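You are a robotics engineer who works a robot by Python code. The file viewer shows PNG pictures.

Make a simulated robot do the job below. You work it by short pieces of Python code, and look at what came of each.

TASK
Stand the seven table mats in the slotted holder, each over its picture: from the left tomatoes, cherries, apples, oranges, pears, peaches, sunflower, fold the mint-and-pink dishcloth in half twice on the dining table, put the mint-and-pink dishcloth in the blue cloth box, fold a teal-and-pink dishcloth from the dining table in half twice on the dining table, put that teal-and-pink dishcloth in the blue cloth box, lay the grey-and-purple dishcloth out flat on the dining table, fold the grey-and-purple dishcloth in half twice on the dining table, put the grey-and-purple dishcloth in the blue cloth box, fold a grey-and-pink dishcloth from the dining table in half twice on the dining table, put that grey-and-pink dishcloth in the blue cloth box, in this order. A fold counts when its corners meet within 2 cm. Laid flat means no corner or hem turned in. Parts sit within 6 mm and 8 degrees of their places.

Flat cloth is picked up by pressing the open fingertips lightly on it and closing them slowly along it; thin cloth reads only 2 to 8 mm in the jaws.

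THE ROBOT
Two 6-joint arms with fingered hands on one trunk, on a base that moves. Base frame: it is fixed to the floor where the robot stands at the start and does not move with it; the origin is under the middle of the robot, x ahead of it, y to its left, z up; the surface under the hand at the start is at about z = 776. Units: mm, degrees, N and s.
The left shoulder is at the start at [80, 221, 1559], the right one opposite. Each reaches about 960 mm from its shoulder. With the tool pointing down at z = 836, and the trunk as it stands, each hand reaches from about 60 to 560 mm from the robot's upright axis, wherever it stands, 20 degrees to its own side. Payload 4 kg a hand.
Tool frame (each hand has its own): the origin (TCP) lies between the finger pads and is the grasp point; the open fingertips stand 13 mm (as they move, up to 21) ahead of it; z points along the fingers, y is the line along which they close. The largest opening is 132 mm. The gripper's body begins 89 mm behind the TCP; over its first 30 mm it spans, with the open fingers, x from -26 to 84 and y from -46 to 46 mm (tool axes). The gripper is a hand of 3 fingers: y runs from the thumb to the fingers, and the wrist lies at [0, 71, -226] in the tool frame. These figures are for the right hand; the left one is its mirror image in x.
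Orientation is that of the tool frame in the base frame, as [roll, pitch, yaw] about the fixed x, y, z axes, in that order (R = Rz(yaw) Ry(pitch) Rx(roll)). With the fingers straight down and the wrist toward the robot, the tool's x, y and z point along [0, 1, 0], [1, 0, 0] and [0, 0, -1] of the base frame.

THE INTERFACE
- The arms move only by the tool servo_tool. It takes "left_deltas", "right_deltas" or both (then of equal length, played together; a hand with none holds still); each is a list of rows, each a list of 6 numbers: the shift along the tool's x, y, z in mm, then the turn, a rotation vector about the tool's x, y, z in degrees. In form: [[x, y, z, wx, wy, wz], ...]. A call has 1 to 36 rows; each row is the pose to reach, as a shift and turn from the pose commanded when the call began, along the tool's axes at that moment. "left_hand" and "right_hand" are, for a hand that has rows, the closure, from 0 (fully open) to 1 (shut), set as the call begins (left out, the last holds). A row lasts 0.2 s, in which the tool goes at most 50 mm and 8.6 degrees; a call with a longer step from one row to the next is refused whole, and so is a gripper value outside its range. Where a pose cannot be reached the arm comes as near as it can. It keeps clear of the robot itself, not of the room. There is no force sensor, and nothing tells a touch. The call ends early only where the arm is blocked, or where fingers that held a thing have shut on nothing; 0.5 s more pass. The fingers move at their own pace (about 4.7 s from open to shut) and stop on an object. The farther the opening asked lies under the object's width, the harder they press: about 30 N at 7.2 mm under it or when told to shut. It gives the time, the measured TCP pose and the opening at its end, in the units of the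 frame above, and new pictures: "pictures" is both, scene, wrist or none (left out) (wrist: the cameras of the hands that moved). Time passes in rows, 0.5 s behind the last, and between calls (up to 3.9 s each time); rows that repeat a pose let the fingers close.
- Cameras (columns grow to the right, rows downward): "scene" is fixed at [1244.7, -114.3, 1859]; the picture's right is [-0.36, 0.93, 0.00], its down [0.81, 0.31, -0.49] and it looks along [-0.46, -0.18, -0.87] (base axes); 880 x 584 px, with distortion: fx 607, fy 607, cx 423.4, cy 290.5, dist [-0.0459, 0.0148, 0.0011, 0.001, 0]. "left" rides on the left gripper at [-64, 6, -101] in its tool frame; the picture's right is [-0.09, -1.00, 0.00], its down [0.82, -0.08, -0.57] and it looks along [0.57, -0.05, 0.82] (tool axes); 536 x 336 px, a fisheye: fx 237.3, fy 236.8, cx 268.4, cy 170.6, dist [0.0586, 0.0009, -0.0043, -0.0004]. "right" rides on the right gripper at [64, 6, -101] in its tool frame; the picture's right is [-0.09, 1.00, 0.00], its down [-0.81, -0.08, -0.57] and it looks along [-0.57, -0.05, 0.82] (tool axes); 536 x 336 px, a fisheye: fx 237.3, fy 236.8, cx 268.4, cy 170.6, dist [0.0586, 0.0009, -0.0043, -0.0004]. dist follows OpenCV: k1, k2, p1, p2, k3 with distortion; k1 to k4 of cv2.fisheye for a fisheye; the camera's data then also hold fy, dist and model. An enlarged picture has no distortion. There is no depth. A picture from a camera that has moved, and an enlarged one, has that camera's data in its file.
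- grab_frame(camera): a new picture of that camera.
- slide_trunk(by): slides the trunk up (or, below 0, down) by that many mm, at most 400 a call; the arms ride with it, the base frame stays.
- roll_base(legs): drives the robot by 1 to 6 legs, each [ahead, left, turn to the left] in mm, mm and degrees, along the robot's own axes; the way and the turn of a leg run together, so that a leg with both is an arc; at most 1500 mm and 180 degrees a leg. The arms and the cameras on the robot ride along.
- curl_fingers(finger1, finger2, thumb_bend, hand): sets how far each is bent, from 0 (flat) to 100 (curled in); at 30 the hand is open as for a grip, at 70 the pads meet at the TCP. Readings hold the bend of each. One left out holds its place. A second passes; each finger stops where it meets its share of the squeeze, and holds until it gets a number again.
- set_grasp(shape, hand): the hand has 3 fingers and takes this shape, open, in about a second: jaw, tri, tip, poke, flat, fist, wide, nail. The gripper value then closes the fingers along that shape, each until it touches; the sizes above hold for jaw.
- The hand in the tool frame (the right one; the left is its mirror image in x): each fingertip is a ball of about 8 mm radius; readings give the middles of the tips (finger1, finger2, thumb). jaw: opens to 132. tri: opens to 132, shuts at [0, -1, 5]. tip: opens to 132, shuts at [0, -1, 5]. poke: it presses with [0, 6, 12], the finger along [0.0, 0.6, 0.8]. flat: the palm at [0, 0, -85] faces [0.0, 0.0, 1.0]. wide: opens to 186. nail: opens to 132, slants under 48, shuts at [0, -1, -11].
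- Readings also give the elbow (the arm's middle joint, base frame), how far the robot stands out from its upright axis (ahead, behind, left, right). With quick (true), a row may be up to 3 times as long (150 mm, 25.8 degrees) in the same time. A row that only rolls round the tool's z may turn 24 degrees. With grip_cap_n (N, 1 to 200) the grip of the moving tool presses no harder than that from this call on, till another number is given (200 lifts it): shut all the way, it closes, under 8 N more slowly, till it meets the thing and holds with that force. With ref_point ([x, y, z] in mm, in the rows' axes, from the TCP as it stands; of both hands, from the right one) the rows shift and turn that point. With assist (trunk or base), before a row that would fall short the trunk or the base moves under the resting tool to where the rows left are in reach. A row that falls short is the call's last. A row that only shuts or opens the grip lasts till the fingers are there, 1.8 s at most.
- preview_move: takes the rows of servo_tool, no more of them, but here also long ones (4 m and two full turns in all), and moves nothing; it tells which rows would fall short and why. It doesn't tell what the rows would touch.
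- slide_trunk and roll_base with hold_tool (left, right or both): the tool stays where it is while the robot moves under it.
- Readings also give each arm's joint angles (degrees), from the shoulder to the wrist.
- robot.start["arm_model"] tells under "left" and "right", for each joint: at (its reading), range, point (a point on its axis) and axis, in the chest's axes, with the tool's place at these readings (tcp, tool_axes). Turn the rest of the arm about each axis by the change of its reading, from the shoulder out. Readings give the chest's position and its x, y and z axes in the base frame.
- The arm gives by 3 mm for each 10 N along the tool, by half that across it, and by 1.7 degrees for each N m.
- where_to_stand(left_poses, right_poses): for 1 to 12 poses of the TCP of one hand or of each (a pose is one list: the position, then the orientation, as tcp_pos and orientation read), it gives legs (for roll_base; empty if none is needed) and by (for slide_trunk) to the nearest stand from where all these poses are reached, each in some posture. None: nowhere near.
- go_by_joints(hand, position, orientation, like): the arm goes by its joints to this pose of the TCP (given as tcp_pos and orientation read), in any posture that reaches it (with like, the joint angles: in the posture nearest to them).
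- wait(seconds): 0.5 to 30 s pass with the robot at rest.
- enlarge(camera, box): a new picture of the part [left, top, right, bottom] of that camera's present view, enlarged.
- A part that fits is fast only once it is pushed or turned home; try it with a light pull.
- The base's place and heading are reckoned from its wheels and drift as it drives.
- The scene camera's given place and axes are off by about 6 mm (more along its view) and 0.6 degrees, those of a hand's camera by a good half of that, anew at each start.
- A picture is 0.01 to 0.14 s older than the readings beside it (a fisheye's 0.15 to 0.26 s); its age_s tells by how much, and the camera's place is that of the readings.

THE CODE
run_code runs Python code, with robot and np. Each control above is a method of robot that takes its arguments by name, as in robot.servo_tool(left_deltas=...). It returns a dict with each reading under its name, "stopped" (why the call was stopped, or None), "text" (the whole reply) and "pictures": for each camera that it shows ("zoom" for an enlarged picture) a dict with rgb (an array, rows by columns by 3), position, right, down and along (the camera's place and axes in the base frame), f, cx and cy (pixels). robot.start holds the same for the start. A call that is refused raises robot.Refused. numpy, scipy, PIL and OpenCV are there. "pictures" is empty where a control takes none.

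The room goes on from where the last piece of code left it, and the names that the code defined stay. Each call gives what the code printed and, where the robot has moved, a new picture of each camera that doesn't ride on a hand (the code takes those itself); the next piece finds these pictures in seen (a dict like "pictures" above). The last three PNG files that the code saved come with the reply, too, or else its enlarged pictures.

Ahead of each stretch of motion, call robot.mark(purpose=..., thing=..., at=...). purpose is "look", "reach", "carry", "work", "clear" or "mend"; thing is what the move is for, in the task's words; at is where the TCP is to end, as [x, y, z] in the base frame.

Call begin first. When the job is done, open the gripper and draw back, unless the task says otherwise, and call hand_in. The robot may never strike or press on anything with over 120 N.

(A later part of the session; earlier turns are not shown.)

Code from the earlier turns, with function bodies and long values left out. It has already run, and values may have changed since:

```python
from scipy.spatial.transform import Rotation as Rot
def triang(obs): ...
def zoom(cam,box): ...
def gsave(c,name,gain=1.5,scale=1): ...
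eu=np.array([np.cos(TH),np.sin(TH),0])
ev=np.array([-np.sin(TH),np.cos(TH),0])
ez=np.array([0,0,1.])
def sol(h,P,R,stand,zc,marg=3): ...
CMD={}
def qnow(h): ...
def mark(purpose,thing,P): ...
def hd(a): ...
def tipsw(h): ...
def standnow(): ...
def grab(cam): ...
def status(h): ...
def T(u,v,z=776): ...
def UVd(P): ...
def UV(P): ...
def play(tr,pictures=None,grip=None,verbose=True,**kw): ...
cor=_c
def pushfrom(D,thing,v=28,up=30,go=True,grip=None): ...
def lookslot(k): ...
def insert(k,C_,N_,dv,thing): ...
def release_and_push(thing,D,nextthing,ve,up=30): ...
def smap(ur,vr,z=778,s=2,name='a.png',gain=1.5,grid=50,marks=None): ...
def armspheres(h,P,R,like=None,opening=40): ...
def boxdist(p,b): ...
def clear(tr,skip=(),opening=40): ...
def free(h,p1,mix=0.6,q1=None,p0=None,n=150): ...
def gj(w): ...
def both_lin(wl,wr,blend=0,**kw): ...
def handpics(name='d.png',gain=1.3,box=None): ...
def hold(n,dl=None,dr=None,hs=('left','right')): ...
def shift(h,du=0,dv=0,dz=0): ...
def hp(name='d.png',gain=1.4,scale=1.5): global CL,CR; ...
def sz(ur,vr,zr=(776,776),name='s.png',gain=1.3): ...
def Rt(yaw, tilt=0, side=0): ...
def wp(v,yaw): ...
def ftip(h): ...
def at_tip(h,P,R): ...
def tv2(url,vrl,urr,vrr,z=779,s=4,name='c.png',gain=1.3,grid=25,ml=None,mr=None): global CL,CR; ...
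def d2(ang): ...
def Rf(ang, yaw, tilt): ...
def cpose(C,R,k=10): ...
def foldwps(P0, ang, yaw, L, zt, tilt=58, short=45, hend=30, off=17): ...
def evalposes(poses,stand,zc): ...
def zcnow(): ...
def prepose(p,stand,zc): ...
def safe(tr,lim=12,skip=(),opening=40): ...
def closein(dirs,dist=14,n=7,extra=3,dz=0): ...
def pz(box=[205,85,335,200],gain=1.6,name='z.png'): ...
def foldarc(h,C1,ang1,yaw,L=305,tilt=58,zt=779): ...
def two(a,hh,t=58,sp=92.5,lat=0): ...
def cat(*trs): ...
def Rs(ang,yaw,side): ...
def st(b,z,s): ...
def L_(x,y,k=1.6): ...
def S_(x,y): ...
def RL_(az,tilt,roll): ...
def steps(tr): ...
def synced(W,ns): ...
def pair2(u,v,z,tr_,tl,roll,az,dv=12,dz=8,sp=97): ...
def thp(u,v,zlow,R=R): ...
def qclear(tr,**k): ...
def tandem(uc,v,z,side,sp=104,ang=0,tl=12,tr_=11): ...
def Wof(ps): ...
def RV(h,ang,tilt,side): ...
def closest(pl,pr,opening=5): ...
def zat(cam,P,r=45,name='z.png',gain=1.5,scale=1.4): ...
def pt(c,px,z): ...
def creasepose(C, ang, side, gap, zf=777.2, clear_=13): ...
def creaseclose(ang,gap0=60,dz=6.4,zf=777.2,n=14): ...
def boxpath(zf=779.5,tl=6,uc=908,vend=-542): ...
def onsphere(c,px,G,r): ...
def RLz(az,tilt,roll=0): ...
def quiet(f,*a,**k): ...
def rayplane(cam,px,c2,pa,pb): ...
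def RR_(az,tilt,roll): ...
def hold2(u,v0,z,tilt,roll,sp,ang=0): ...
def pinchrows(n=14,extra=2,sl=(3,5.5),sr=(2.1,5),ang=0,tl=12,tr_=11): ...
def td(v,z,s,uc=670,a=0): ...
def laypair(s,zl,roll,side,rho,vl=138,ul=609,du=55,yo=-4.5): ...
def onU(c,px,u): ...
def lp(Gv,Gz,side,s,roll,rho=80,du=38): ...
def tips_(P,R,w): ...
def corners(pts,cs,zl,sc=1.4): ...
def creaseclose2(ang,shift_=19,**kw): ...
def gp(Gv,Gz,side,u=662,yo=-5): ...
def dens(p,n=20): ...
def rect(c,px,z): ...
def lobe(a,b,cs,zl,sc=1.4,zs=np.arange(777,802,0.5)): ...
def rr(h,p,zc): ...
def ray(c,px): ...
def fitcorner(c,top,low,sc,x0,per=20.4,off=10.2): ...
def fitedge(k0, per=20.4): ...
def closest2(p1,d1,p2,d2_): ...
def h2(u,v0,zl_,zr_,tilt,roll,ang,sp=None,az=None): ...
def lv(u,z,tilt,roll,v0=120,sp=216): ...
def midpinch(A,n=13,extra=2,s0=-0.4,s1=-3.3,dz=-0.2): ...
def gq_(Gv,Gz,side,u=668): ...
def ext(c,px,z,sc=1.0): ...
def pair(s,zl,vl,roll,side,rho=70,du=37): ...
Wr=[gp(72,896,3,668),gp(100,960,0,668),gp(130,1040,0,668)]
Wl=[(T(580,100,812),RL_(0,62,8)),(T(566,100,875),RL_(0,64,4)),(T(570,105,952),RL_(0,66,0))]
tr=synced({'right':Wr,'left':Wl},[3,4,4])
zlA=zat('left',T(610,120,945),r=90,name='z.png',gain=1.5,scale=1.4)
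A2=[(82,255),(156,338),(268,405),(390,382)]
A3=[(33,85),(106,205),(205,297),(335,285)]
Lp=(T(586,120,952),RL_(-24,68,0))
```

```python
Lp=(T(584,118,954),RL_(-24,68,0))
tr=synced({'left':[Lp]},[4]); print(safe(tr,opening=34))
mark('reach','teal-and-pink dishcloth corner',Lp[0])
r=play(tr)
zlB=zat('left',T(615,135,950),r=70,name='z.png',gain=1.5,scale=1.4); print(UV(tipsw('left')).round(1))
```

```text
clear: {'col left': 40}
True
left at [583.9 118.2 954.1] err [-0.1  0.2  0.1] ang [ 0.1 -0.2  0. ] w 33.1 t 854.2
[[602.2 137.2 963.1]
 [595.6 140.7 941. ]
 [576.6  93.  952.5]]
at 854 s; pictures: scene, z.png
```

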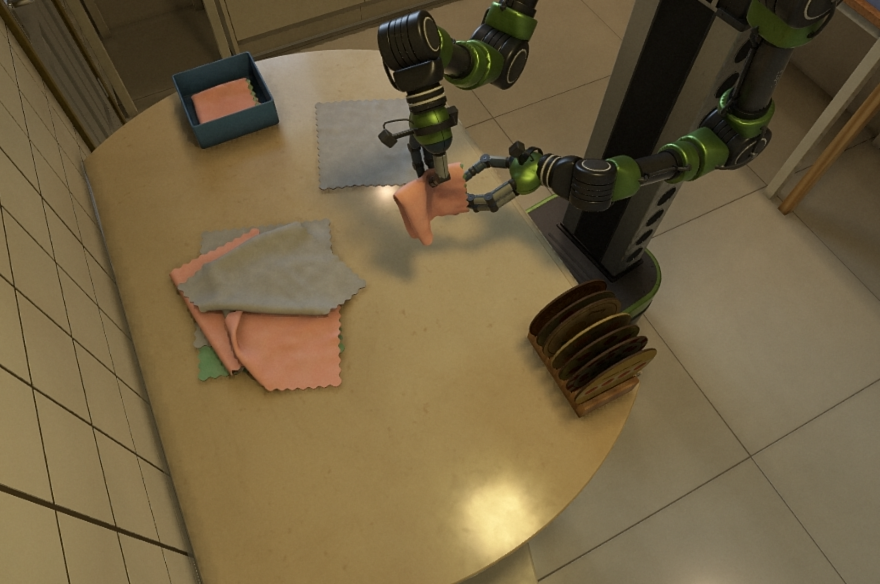

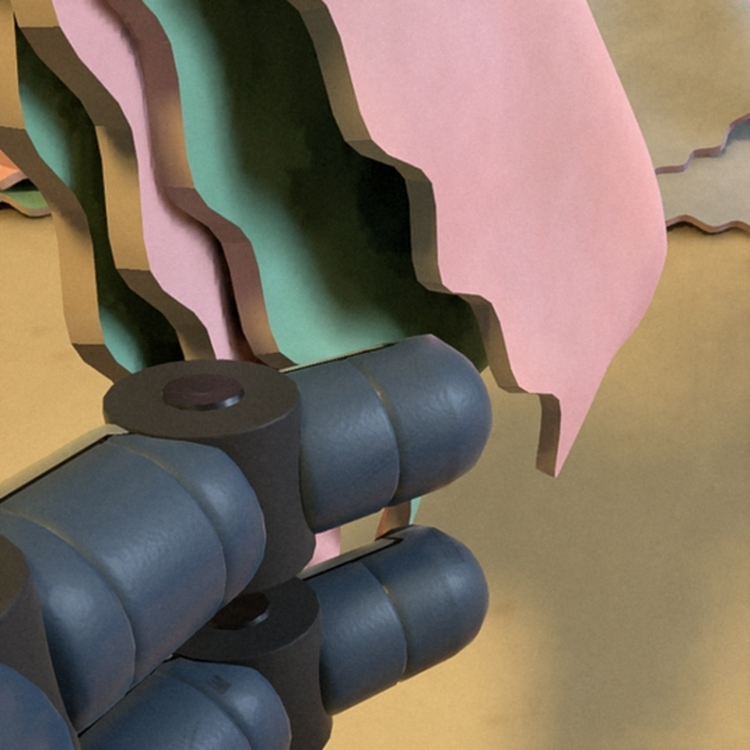

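```python
for nm,a,b in [('L4 lobe',(432,465),(547,473)),('L4 2',(390,382),(505,388)),('L4 3',(335,285),(428,283)),('L4 4',(278,160),(356,138)),('L3 3',(205,297),(266,352)),('L3 4',(153,162),(177,187)),('L2 3',(106,205),(132,270)),('L1 2',(82,255),(88,345)),('L4 flute',(582,300),(667,250))]:
    P,res=triang([(zlA,np.array(a)/1.4),(zlB,np.array(b)/1.4)]); print(nm,UV(P).round(1),np.round(res,1))
```

```text
L4 lobe [624.3 115.2 920.7] [0. 0.]
L4 2 [618.2 122.8 947.2] [0.2 0.2]
L4 3 [618.1 131.  965.8] [0.1 0.1]
L4 4 [615.4 136.6 986.1] [0.1 0.1]
L3 3 [611.5 149.5 966.7] [0.1 0.1]
L3 4 [613.6 152.8 985.3] [0. 0.]
L2 3 [607.7 158.3 982.3] [0. 0.]
L1 2 [608.7 164.4 974.1] [0.2 0.2]
L4 flute [643.3  89.4 945.4] [3.5 3.5]
at 854 s; pictures: none, as the robot has not moved
```

```python
def fpose(F,R,w): return (T(*F)-R@np.array([0,w/2+8,5]),R)
R1=RL_(-2,70,-16)
W=[fpose((600,139,949),RL_(-10,69,-10),28),fpose((614,134,948),R1,28),fpose((623,125,947),R1,28),fpose((631,115,947),R1,28)]
for p in W: print(UV(p[0]).round(0),tips_(*p,28))
tr=synced({'left':W},[3,3,2,2]); print(safe(tr,opening=30))
mark('reach','teal-and-pink dishcloth corner',W[-1][0])
r=play(tr,grip={'left':gj(28)})
zlB=zat('left',T(625,115,947),r=90,name='z.png',gain=1.5,scale=1.4); print(UV(tipsw('left')).round(1))
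```

```text
[593. 118. 954.] [array([595.5, 137.7, 938. ]), array([604.5, 140.3, 960. ]), array([594.1,  95. , 956.7])]
[611. 113. 955.] [array([609.9, 130.8, 937.2]), array([618.1, 137.2, 958.8]), array([615.8,  90.7, 960. ])]
[620. 104. 954.] [array([618.9, 121.8, 936.2]), array([627.1, 128.2, 957.8]), array([624.8,  81.7, 959. ])]
[628.  94. 954.] [array([626.9, 111.8, 936.2]), array([635.1, 118.2, 957.8]), array([632.8,  71.7, 959. ])]
clear: {'col left': 42}
True
left at [628.   93.9 954.3] err [ 0.3 -0.1 -0.1] ang [ 0.1 -0.1  0. ] w 28.3 t 856.9
[[635.9 118.5 957.7]
 [627.4 111.6 935.2]
 [633.   71.1 959.4]]
at 857 s; pictures: scene, z.png
```

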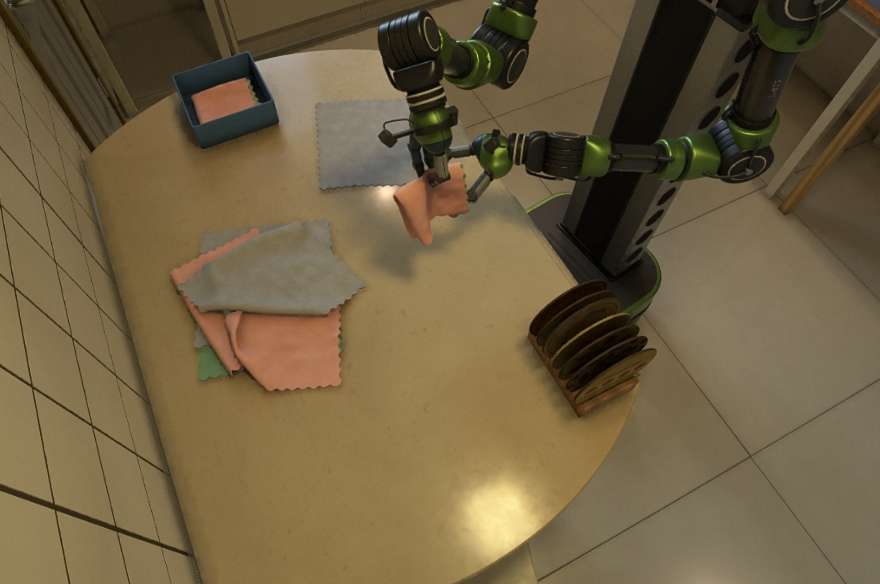

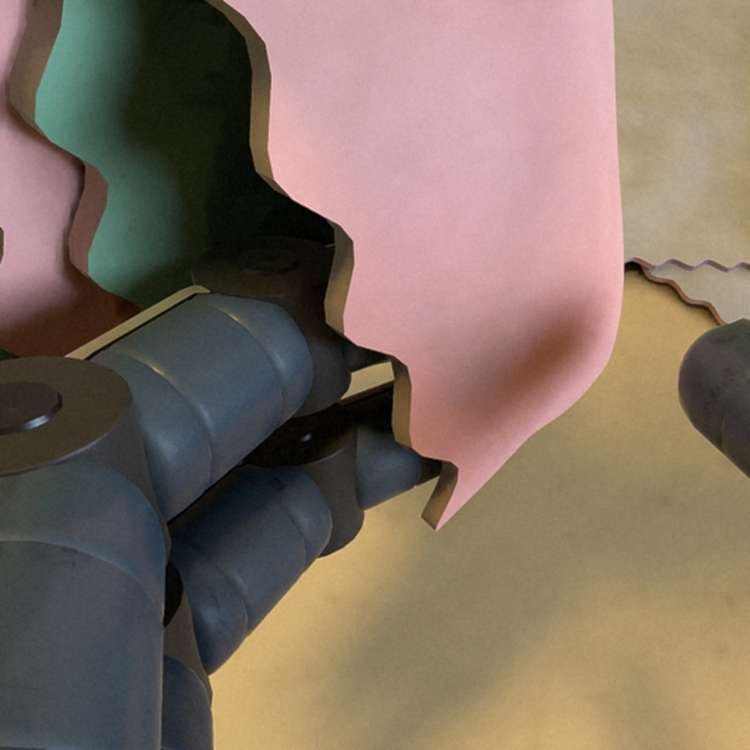

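```python
P0,R0=CMD['left']
tr={'left':[(P0+(6*ev+2*eu-4*ez)*min(1,(i+1)/5),R0) for i in range(9)]}
r=play(tr,grip={'left':1},grip_cap_n=10); status('left')
zlB=zat('left',T(625,110,947),r=90,name='z.png',gain=1.5,scale=1.4); print(UV(tipsw('left')).round(1))
```

```text
left at [629.6 100.  950.7] err [-0.1  0.   0.3] ang [ 0.1 -0.1  0. ] w 0.0 t 858.9
left tips [[-11.9, 3.1, 6.3], [12.1, 4.3, 5.8], [-1.3, -9.3, 4.5]] low z [950.5 928.7 943.8] bend [71.0, 71.0, 70.0]
[[639.3 105.9 958.5]
 [630.7 100.7 936.7]
 [634.8  91.2 952.8]]
at 859 s; pictures: scene, z.png
```

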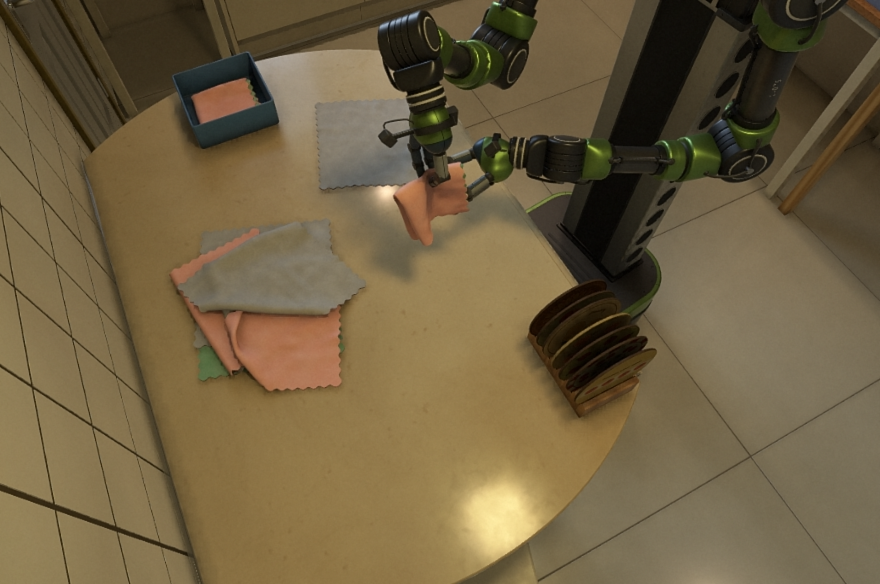

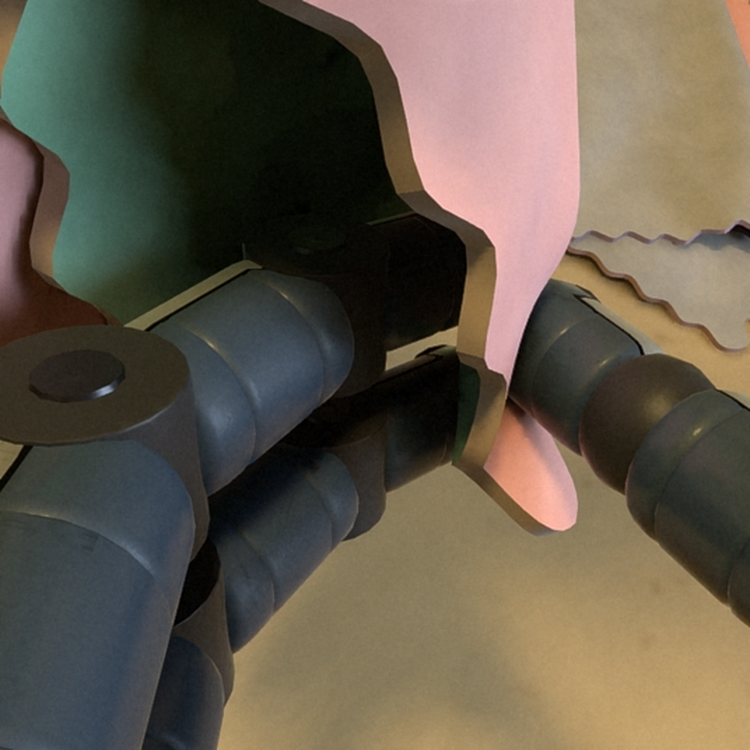

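```python
def gt(u,v,z,tilt): 
    R=Rt(-90,tilt,0); return (T(u,v,z)-R@np.array([0,-5,5]),R)
Wl=[(T(626,128,1015),RL_(0,73,15)),(T(636,165,1082),RL_(0,78,55))]
Wr=[gt(690,140,1080,6),gt(726,160,1106,15)]
tr=synced({'left':Wl,'right':Wr},[5,6]); print(safe(tr,opening=10))
print([round(np.linalg.norm(a[0]-b[0])) for a,b in zip(tr['left'],tr['right'])])
Wl2=[(T(640,170,1090),RL_(0,79,60)),(T(662,198,1132),RL_(-12,82,80)),(T(685,220,1140),RL_(-35,82,85))]
Wr2=[gt(730,156,1112,16),(T(690,40,1090),Rf(35,-100,35)),(T(575,50,975),RR_(63,68,0))]
for p in Wr2: print(sol('right',*p,standnow(),zcnow()))
for p in Wl2: print(sol('left',*p,standnow(),zcnow()))
```

```text
clear: {'arms': 51}
True
[104, 102, 99, 97, 95, 93, 92, 92, 92, 93, 93, 94]
[ -22.1   37.9  101.2   28.1 -103.1  129. ]
[  -3.3   18.5  121.7   56.5 -106.9   96.9]
[   6.8   -8.1  115.2   77.8 -108.6   27.5]
[-20.3  -7.  138.5   9.8 -86.4  32.8]
[ -9.7   0.5 139.   12.9 -98.3   2.3]
[   5.7   10.3  128.3   33.8 -106.8  -26. ]
at 859 s; pictures: none, as the robot has not moved
```

```python
mark('mend','teal-and-pink dishcloth',Wl2[-1][0])
r=play(tr)
tr=synced({'left':Wl2,'right':Wr2},[4,7,8]); ok=safe(tr,opening=44); print(ok)
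if ok: r=play(tr,grip={'right':gj(44)})
```

```text
left at [ 635.4  164.5 1081.9] err [-0.6 -0.5 -0.1] ang [ 0.1  0.1 -0.2] w 0.0 t 862.7
right at [ 724.7  154.9 1111.3] err [-0.  -0.1  0.5] ang [ 0.1 -0.1 -0.2] w 3.8 t 862.7
clear: {'arms': 36}
True
left at [ 684.2  218.5 1140.8] err [-0.8 -1.5  0.8] ang [-0.   0.   0.1] w 0.0 t 867.1
right at [575.   49.4 974.7] err [-0.  -0.6 -0.3] ang [-0.1  0.1 -0.1] w 45.1 t 867.1
at 867 s; pictures: scene
```

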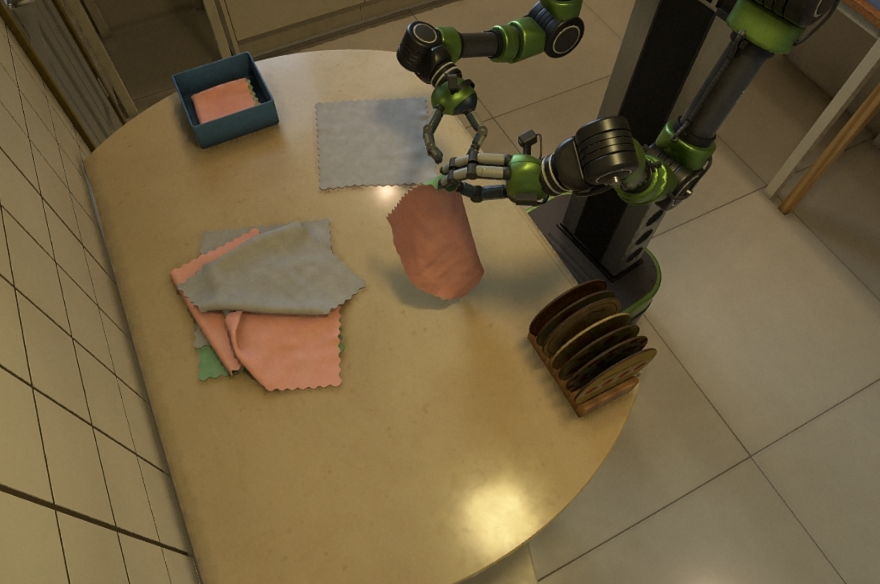

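```python
hp(); cs=sz((560,800),(60,330),(780,1150),name='s.png')
```

```text
at 869 s; pictures: d.png, s.png
```

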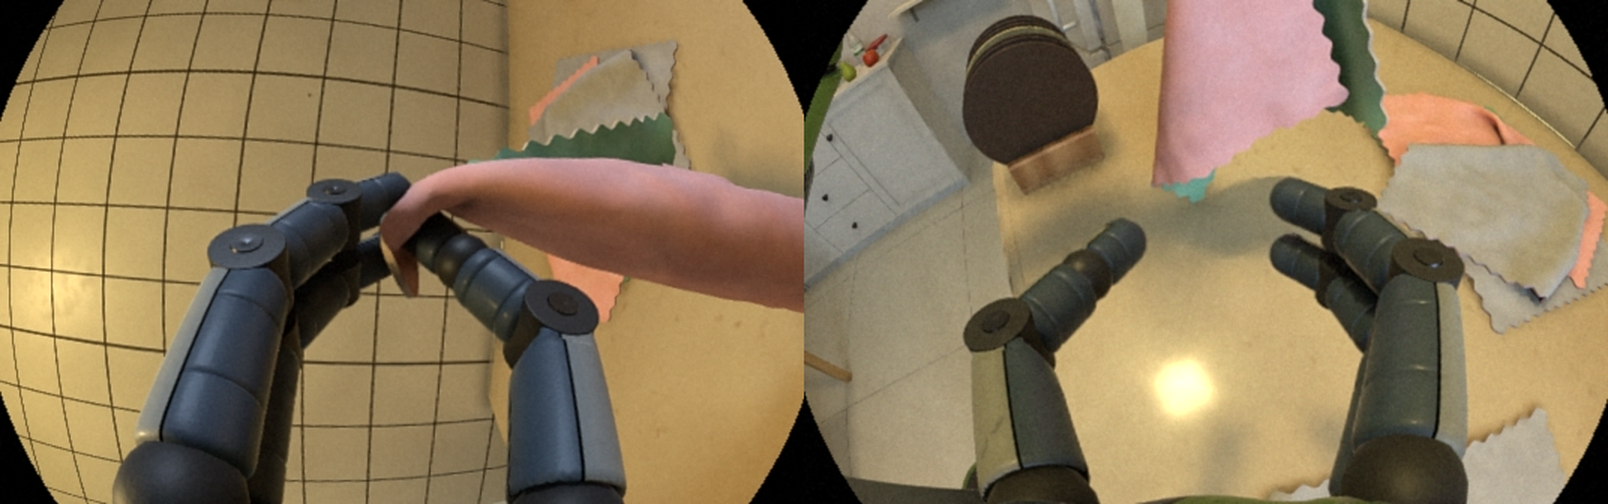

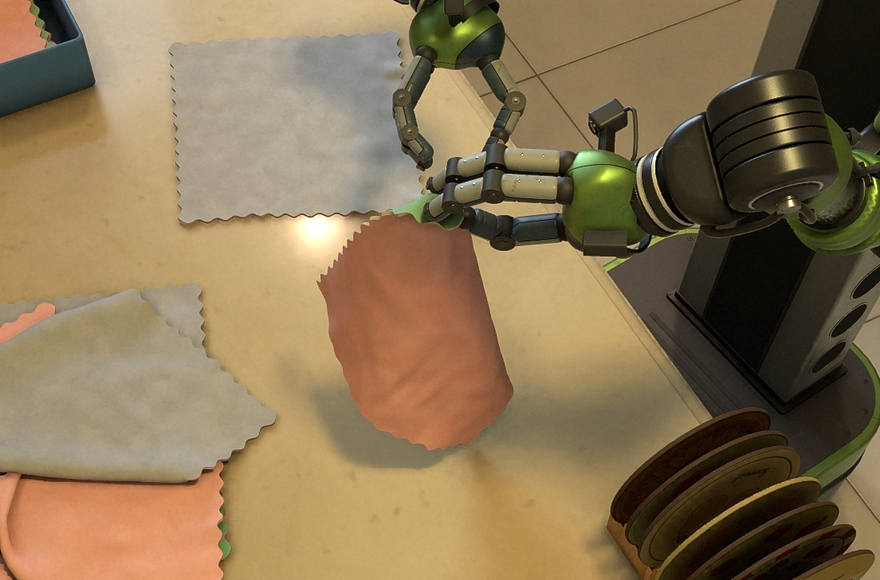

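```python
c=grab('right'); gsave(c,'d.png',1.4,2); CR=c
cs=sz((640,740),(150,260),(1080,1160),name='s.png',gain=1.6)
zl=zat('left',CMD['left'][0],r=100,name='z.png',gain=1.6,scale=1.4)
```

```text
at 870 s; pictures: d.png, s.png, z.png
```

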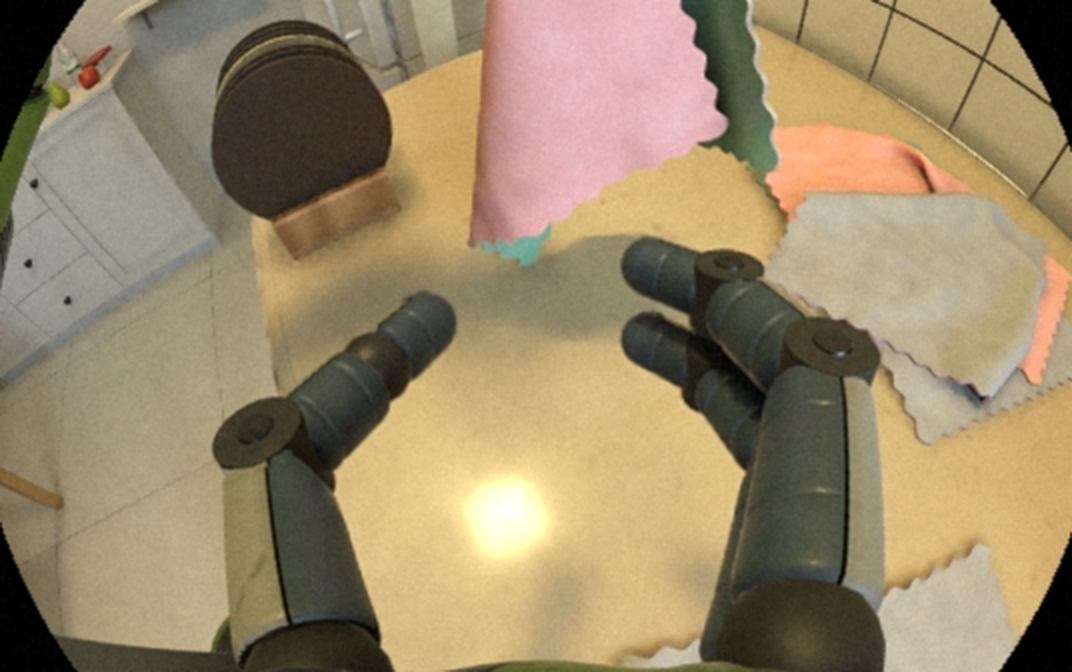

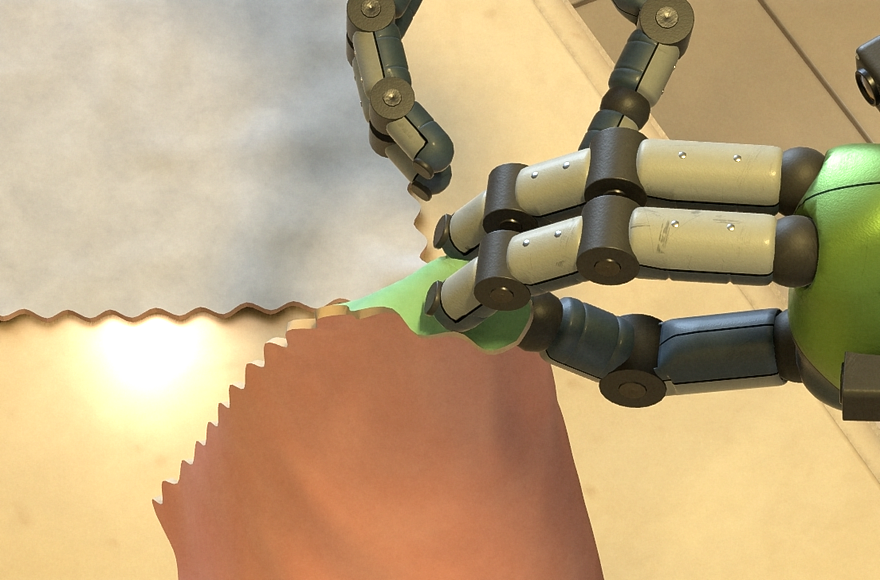

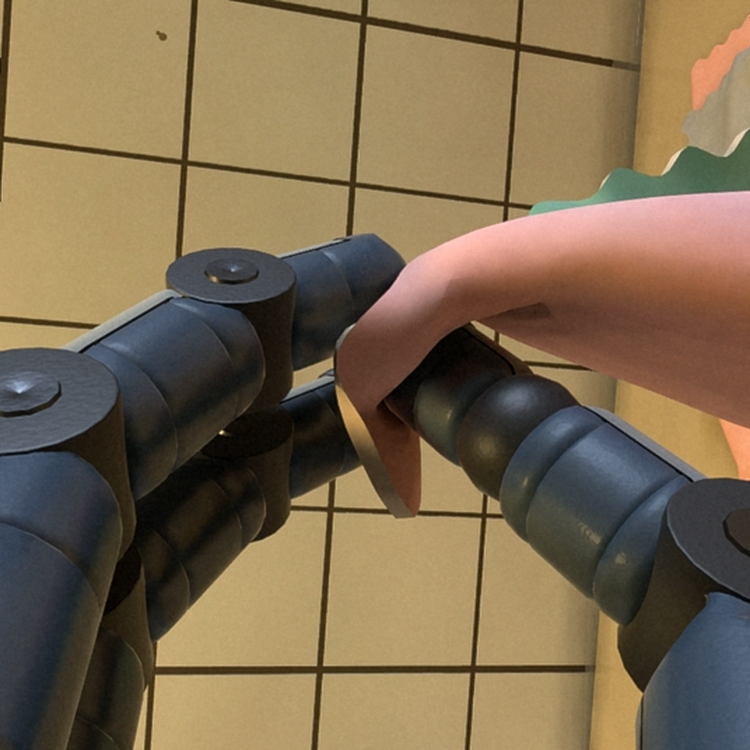

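```python
zr=zoom('right',[265,0,395,130]); gsave(zr,'z.png',1.3,1.6); zr=cor(zr,'right')
print(UV(zr['position']))
import inspect
for az in (70,76,82,88):
    for P in [(660,130,935),(640,160,935),(600,150,935),(700,180,935)]:
        q=sol('right',T(*P),RR_(az,68,0),standnow(),zcnow()); print(az,P,None if q is None else np.round(q))
for az in (-45,-55,-65):
    for P in [(685,220,1140),(660,240,1140),(720,200,1140),(660,150,1140)]:
      for tl in (82,60):
        q=sol('left',T(*P),RL_(az,tl,85),standnow(),zcnow()); print('L',az,tl,P,None if q is None else np.round(q))
```

```text
[ 546.1  -15.9 1075.4]
70 (660, 130, 935) [  -3.    9.   89.   75. -104.   19.]
70 (640, 160, 935) [  -8.    7.   91.   75. -100.   21.]
70 (600, 150, 935) [  -8.    1.   99.   75. -100.   22.]
70 (700, 180, 935) [ -8.  17.  78.  74. -98.  18.]
76 (660, 130, 935) [  -3.   13.   84.   75. -110.   16.]
76 (640, 160, 935) [  -7.   11.   87.   75. -106.   18.]
76 (600, 150, 935) [  -7.    4.   95.   75. -106.   20.]
76 (700, 180, 935) [  -7.   21.   72.   74. -104.   14.]
82 (660, 130, 935) None
82 (640, 160, 935) [  -7.   14.   82.   75. -111.   15.]
82 (600, 150, 935) [  -7.    8.   91.   75. -112.   17.]
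82 (700, 180, 935) [  -7.   25.   66.   73. -109.   10.]
88 (660, 130, 935) None
88 (640, 160, 935) None
88 (600, 150, 935) None
88 (700, 180, 935) None
L -45 82 (685, 220, 1140) [   9.   14.  123.   41. -111.  -35.]
L -45 60 (685, 220, 1140) None
L -45 82 (660, 240, 1140) None
L -45 60 (660, 240, 1140) None
L -45 82 (720, 200, 1140) [   5.   18.  117.   38. -108.  -34.]
L -45 60 (720, 200, 1140) None
L -45 82 (660, 150, 1140) [  -1.    9.  130.   36. -108.  -28.]
L -45 60 (660, 150, 1140) None
L -55 82 (685, 220, 1140) None
L -55 60 (685, 220, 1140) None
L -55 82 (660, 240, 1140) None
L -55 60 (660, 240, 1140) None
L -55 82 (720, 200, 1140) [   7.   22.  111.   44. -111.  -42.]
L -55 60 (720, 200, 1140) None
L -55 82 (660, 150, 1140) None
L -55 60 (660, 150, 1140) None
L -65 82 (685, 220, 1140) None
L -65 60 (685, 220, 1140) None
L -65 82 (660, 240, 1140) None
L -65 60 (660, 240, 1140) None
L -65 82 (720, 200, 1140) None
L -65 60 (720, 200, 1140) None
L -65 82 (660, 150, 1140) None
L -65 60 (660, 150, 1140) None
at 870 s; pictures: z.png
```

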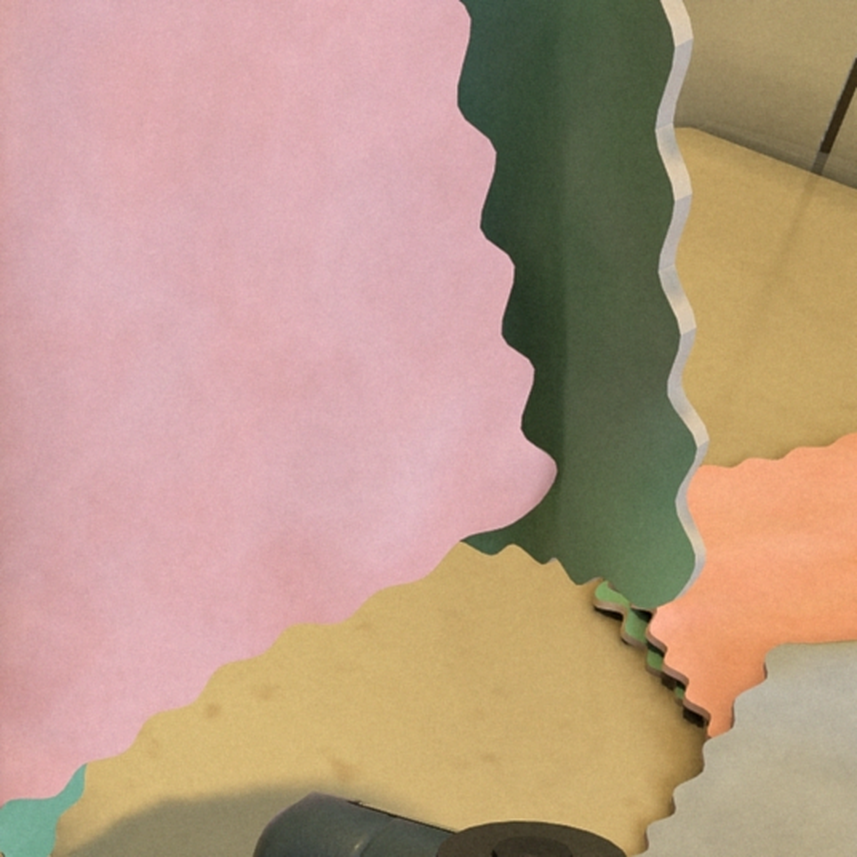

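```python
def fc(c,top,low,sc,P0):
    best=[]
    for az in range(0,360,45):
        x=np.array([0,0,1.0]); y=d2(az); R0=np.stack([x,y,np.cross(x,y)],1)
        try: C,R,e=fitcorner(c,top,low,sc,np.r_[P0,Rot.from_matrix(R0).as_rotvec()])
        except Exception as ex: continue
        a=UVd(R[:,0]); b=UVd(R[:,1]); best.append((round(e,2),UV(C).round(0).tolist(),a.round(2).tolist(),b.round(2).tolist(),round(np.degrees(np.arctan2(b[1],b[0])))))
    seen_=[]
    for b in sorted(best):
        if b[1] not in seen_: print(b); seen_.append(b[1])
fc(zr,[(556,470),(534,372),(514,266),(496,152)],[(520,522),(420,582),(345,620),(268,652)],1.6,T(680,160,900))
print()
fc(zr,[(700,555),(702,443),(687,333),(683,197)],[(660,606),(580,583),(535,563),(490,553)],1.6,T(740,160,900))
cs=sz((660,800),(120,260),(860,960),name='s.png',gain=1.4)
```

```text
(np.float64(2.76), [752.0, 145.0, 920.0], [-0.26, 0.34, 0.9], [-0.87, 0.32, -0.37], 160)
(np.float64(3.44), [731.0, 127.0, 935.0], [0.22, 0.78, 0.59], [-0.54, 0.6, -0.59], 132)
(np.float64(33.72), [874.0, 254.0, 825.0], [-0.1, 0.47, 0.88], [-0.91, 0.32, -0.27], 161)
(np.float64(56.52), [1072.0, 441.0, 670.0], [0.41, 0.73, 0.55], [-0.37, 0.68, -0.63], 119)

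(np.float64(3.5), [746.0, 101.0, 922.0], [-0.12, 0.39, 0.91], [0.13, 0.92, -0.38], 82)
(np.float64(6.51), [732.0, 95.0, 932.0], [0.38, 0.67, 0.63], [-0.86, -0.0, 0.51], -180)
at 870 s; pictures: s.png
```

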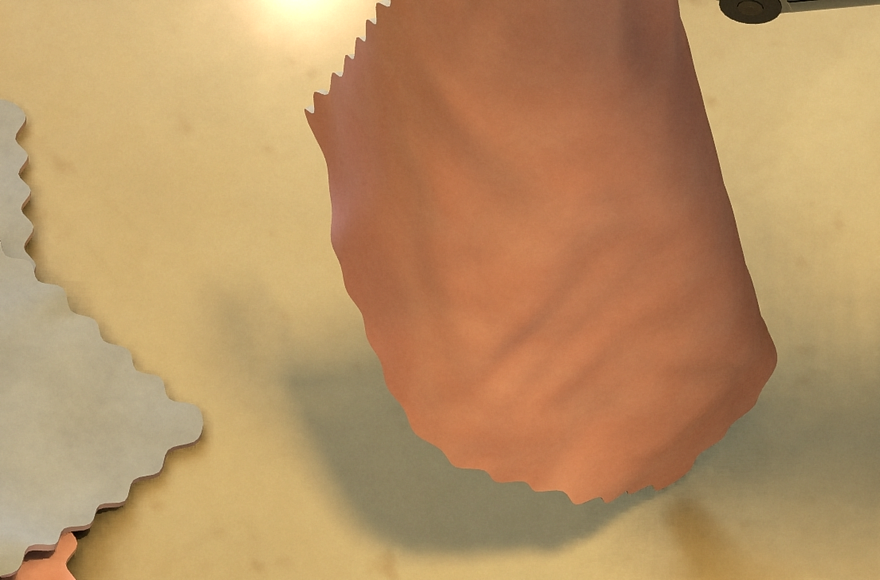

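```python
print(np.round(qnow('left')))
for ang,yw,tl in [(0,-130,25),(0,-130,35),(0,-130,45),(-20,-110,35),(20,-150,35),(0,-100,35)]:
    for P in [(690,200,1135),(720,200,1135)]:
        q=sol('left',T(*P),Rf(ang,yw,tl),standnow(),zcnow()); print(ang,yw,tl,P,None if q is None else np.round(q))
```

```text
[   5.   10.  130.   34. -107.  -25.]
0 -130 25 (690, 200, 1135) [ -25.   25.  123.  -43.  -99. -133.]
0 -130 25 (720, 200, 1135) [ -23.   28.  117.  -42.  -97. -131.]
0 -130 35 (690, 200, 1135) [ -26.   19.  127.  -46.  -90. -126.]
0 -130 35 (720, 200, 1135) [ -25.   22.  122.  -45.  -88. -125.]
0 -130 45 (690, 200, 1135) [ -27.   12.  130.  -49.  -80. -118.]
0 -130 45 (720, 200, 1135) [ -26.   16.  125.  -48.  -78. -117.]
-20 -110 35 (690, 200, 1135) [ -19.   20.  129.  -31.  -94. -124.]
-20 -110 35 (720, 200, 1135) [ -19.   23.  124.  -30.  -92. -123.]
20 -150 35 (690, 200, 1135) [ -31.   21.  122.  -58.  -89. -130.]
20 -150 35 (720, 200, 1135) [ -29.   24.  117.  -57.  -87. -129.]
0 -100 35 (690, 200, 1135) [ -27.   25.  122.  -55. -108. -104.]
0 -100 35 (720, 200, 1135) [ -25.   28.  116.  -53. -106. -102.]
at 870 s; pictures: none, as the robot has not moved
```

```python
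for az in (50,56,62,68):
    print(az,[None if (q:=sol('right',T(*P),RR_(az,70,0),standnow(),zcnow())) is None else np.round(q).tolist() for P in [(720,45,935),(755,125,935)]])
Rp=(T(712,42,938),RR_(58,70,0))
tr=synced({'right':[Rp]},[6]); ok=safe(tr,opening=44); print(ok)
mark('reach','teal-and-pink dishcloth corner',Rp[0])
if ok: r=play(tr,grip={'right':gj(36)})
zrA=zr
zrB=zat('right',T(750,120,925),r=90,name='z.png',gain=1.4,scale=1.4)
```

```text
50 [[6.0, 5.0, 92.0, 75.0, -93.0, 21.0], [-4.0, 12.0, 84.0, 74.0, -83.0, 21.0]]
56 [[7.0, 9.0, 88.0, 76.0, -99.0, 18.0], [-2.0, 16.0, 79.0, 75.0, -90.0, 18.0]]
62 [[8.0, 13.0, 83.0, 76.0, -105.0, 15.0], [-1.0, 19.0, 74.0, 75.0, -96.0, 15.0]]
68 [[8.0, 16.0, 78.0, 76.0, -111.0, 12.0], [-1.0, 23.0, 68.0, 75.0, -102.0, 11.0]]
clear: {}
True
right at [712.   41.5 937.8] err [-0.  -0.5 -0.2] ang [-0.   0.1 -0.2] w 35.5 t 872.2
at 872 s; pictures: scene, z.png
```

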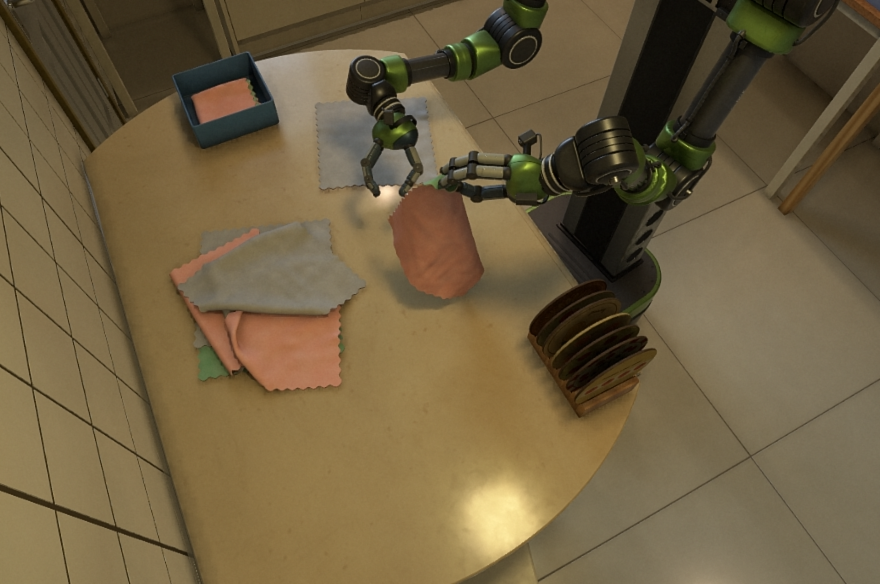

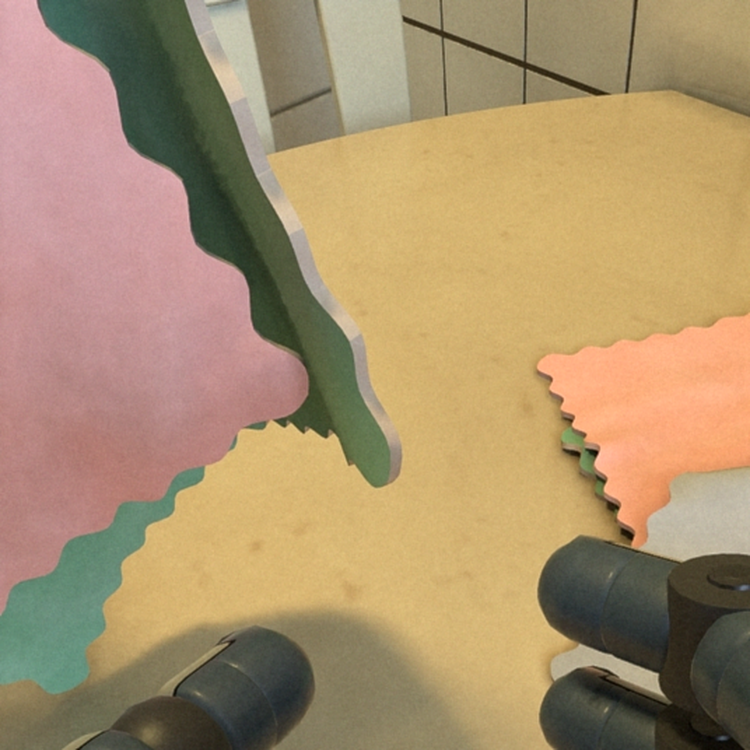

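```python
for nm,a,b in [('far lobe',(700,555),(397,455)),('far 2',(702,443),(356,340)),('far 3',(687,333),(296,236)),('far low2',(580,583),(350,463)),('near lobe',(556,470),(309,380)),('near 2',(534,372),(248,285)),('near 3',(514,266),(184,185)),('near low2',(420,582),(215,463)),('near low3',(345,620),(150,502))]:
    P,res=triang([(zrA,np.array(a)/1.6),(zrB,np.array(b)/1.4)]); print(nm,UV(P).round(1),np.round(res,1))
```

```text
far lobe [742.1 102.1 932.7] [2.2 2.2]
far 2 [741.3 111.  952.5] [0.7 0.7]
far 3 [736.5 118.8 970.1] [0.4 0.4]
far low2 [741.9 126.2 914.7] [0.9 0.9]
near lobe [742.1 141.  931.3] [2.4 2.4]
near 2 [735.9 148.7 951.4] [1.2 1.2]
near 3 [730.3 155.1 970.2] [0.8 0.8]
near low2 [715.3 147.  914.8] [0.3 0.3]
near low3 [697.2 149.3 911.1] [0.5 0.5]
at 872 s; pictures: none, as the robot has not moved
```

```python
Rg=(T(739.5,122,938),RR_(68,69,0)); print(tips_(*Rg,30))
tr=synced({'right':[(T(738,82,942),RR_(64,69,0)),Rg]},[3,3]); ok=safe(tr,opening=36); print(ok)
mark('reach','teal-and-pink dishcloth corner',Rg[0])
r=play(tr,grip={'right':gj(30)})
zrB=zat('right',T(741,120,935),r=70,name='z.png',gain=1.4,scale=1.4)
```

```text
[array([764.2, 121.7, 947.4]), array([761. , 113.7, 925. ]), array([718.6, 134.5, 936.6])]
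clear: {}
True
right at [739.9 121.4 937.8] err [ 0.4 -0.6 -0.2] ang [-0.2  0.1  0.1] w 29.0 t 874.3
at 874 s; pictures: scene, z.png
```

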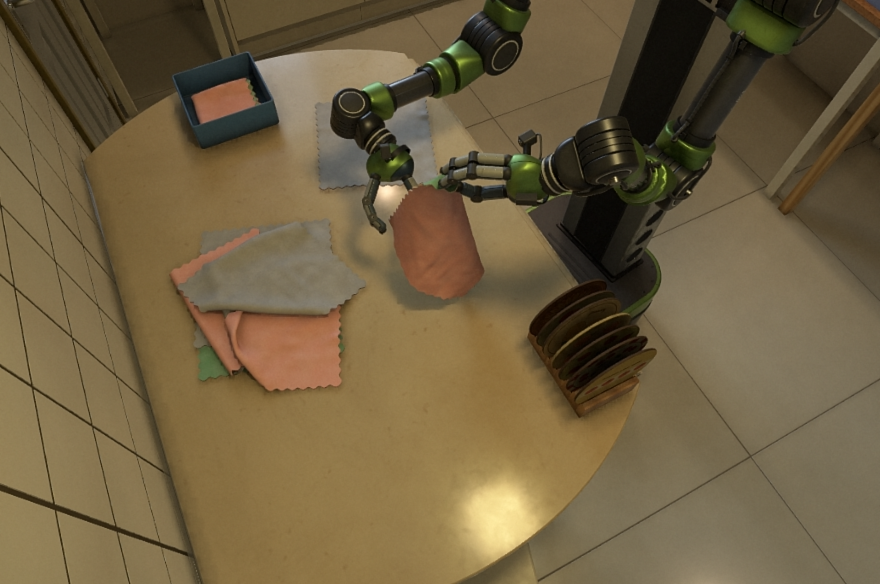

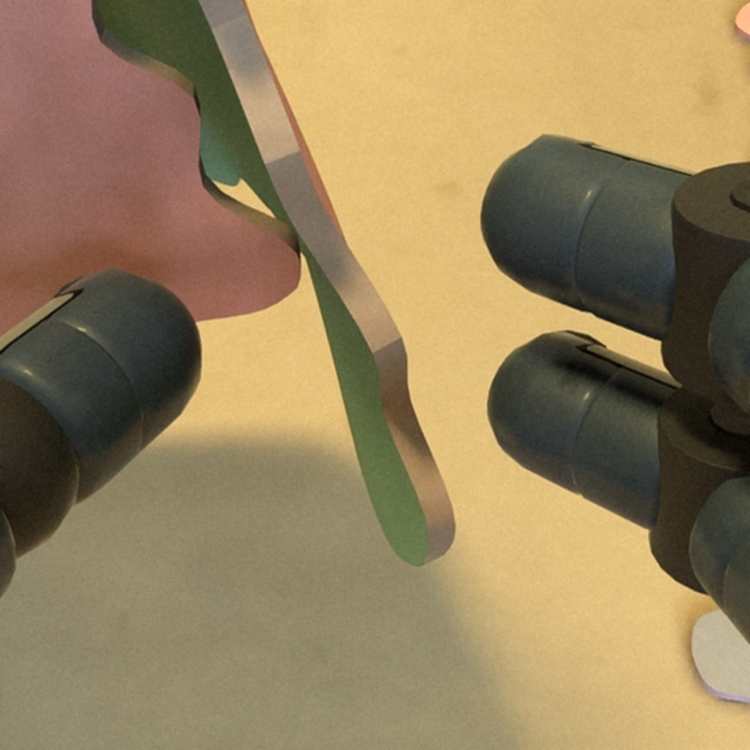

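```python
r=play({'right':[CMD['right']]*7},grip={'right':1},grip_cap_n=10); status('right')
zrB=zat('right',T(741,120,935),r=70,name='z.png',gain=1.4,scale=1.4)
Wr=[(T(735,80,1000),RR_(52,73,25)),(T(715,40,1075),RR_(36,78,58)),(T(700,40,1138),RR_(30,82,85))]
Wl=[(T(680,222,1130),RL_(-35,82,85)),(T(675,240,1110),RL_(-33,80,80)),(T(665,255,1085),RL_(-32,78,70))]
tr=synced({'right':Wr,'left':Wl},[4,5,5]); print(safe(tr,opening=10))
print([round(np.linalg.norm(a[0]-b[0])) for a,b in zip(tr['left'],tr['right'])], round(np.linalg.norm(CMD['left'][0]-CMD['right'][0])))
```

```text
right at [739.5 121.1 938. ] err [-0.  -0.9  0. ] ang [-0.2  0.1  0.1] w 0.0 t 877.2
right tips [[12.0, 5.4, 5.9], [-12.0, 4.5, 6.8], [0.7, -7.9, 4.8]] low z [939.1 916.4 927.9] bend [71.0, 71.0, 70.0]
clear: {}
True
[227, 220, 210, 203, 198, 197, 200, 204, 208, 211, 216, 220, 223, 224] 231
at 877 s; pictures: scene, z.png
```

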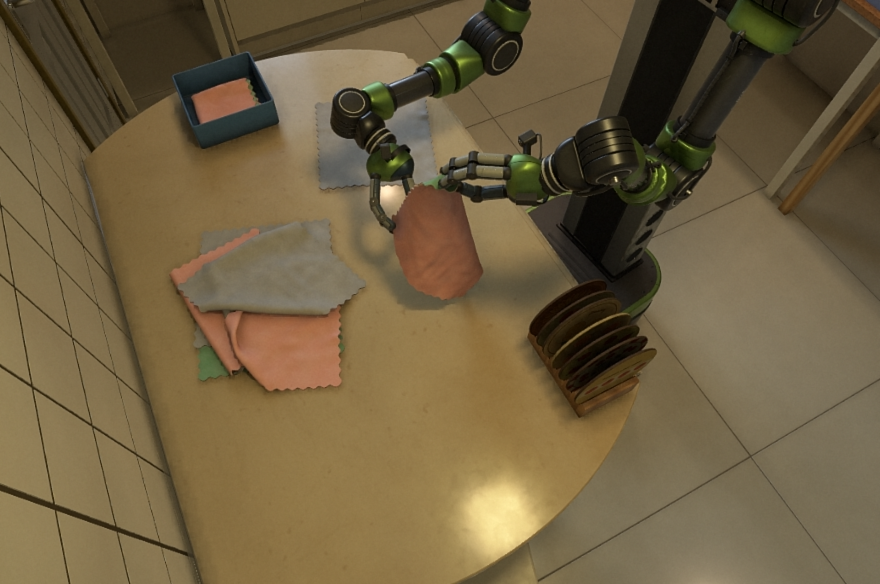

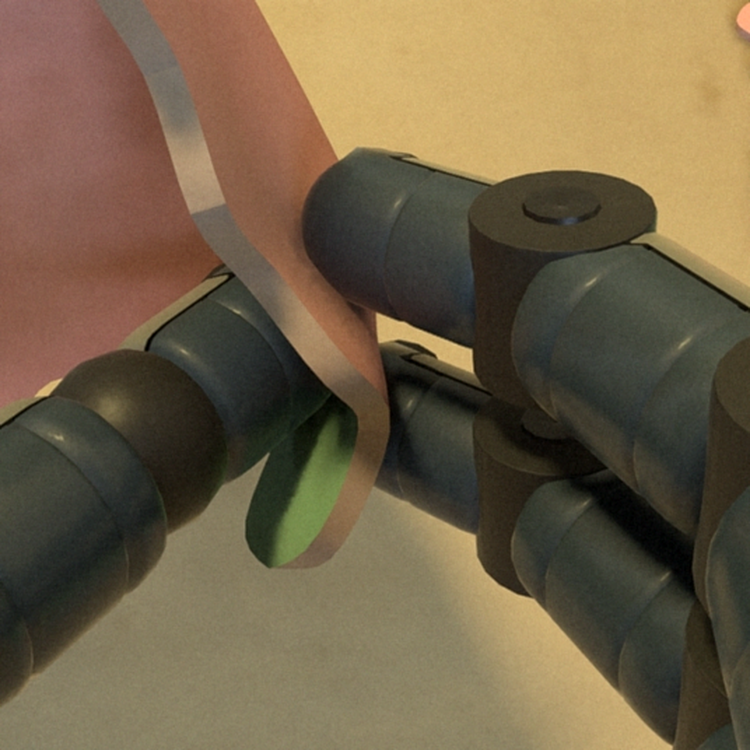

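```python
mark('mend','teal-and-pink dishcloth',Wr[-1][0])
r=play(tr)
hp(); cs=sz((560,800),(0,330),(780,1150),name='s.png')
```

```text
right at [ 700.4   39.3 1138.4] err [ 0.4 -0.7  0.4] ang [-0.1  0.   0. ] w 0.0 t 880.7
left at [ 664.1  254.  1085. ] err [-0.9 -1.   0. ] ang [-0.   0.2  0.1] w 0.0 t 880.7
at 881 s; pictures: scene, d.png, s.png
```

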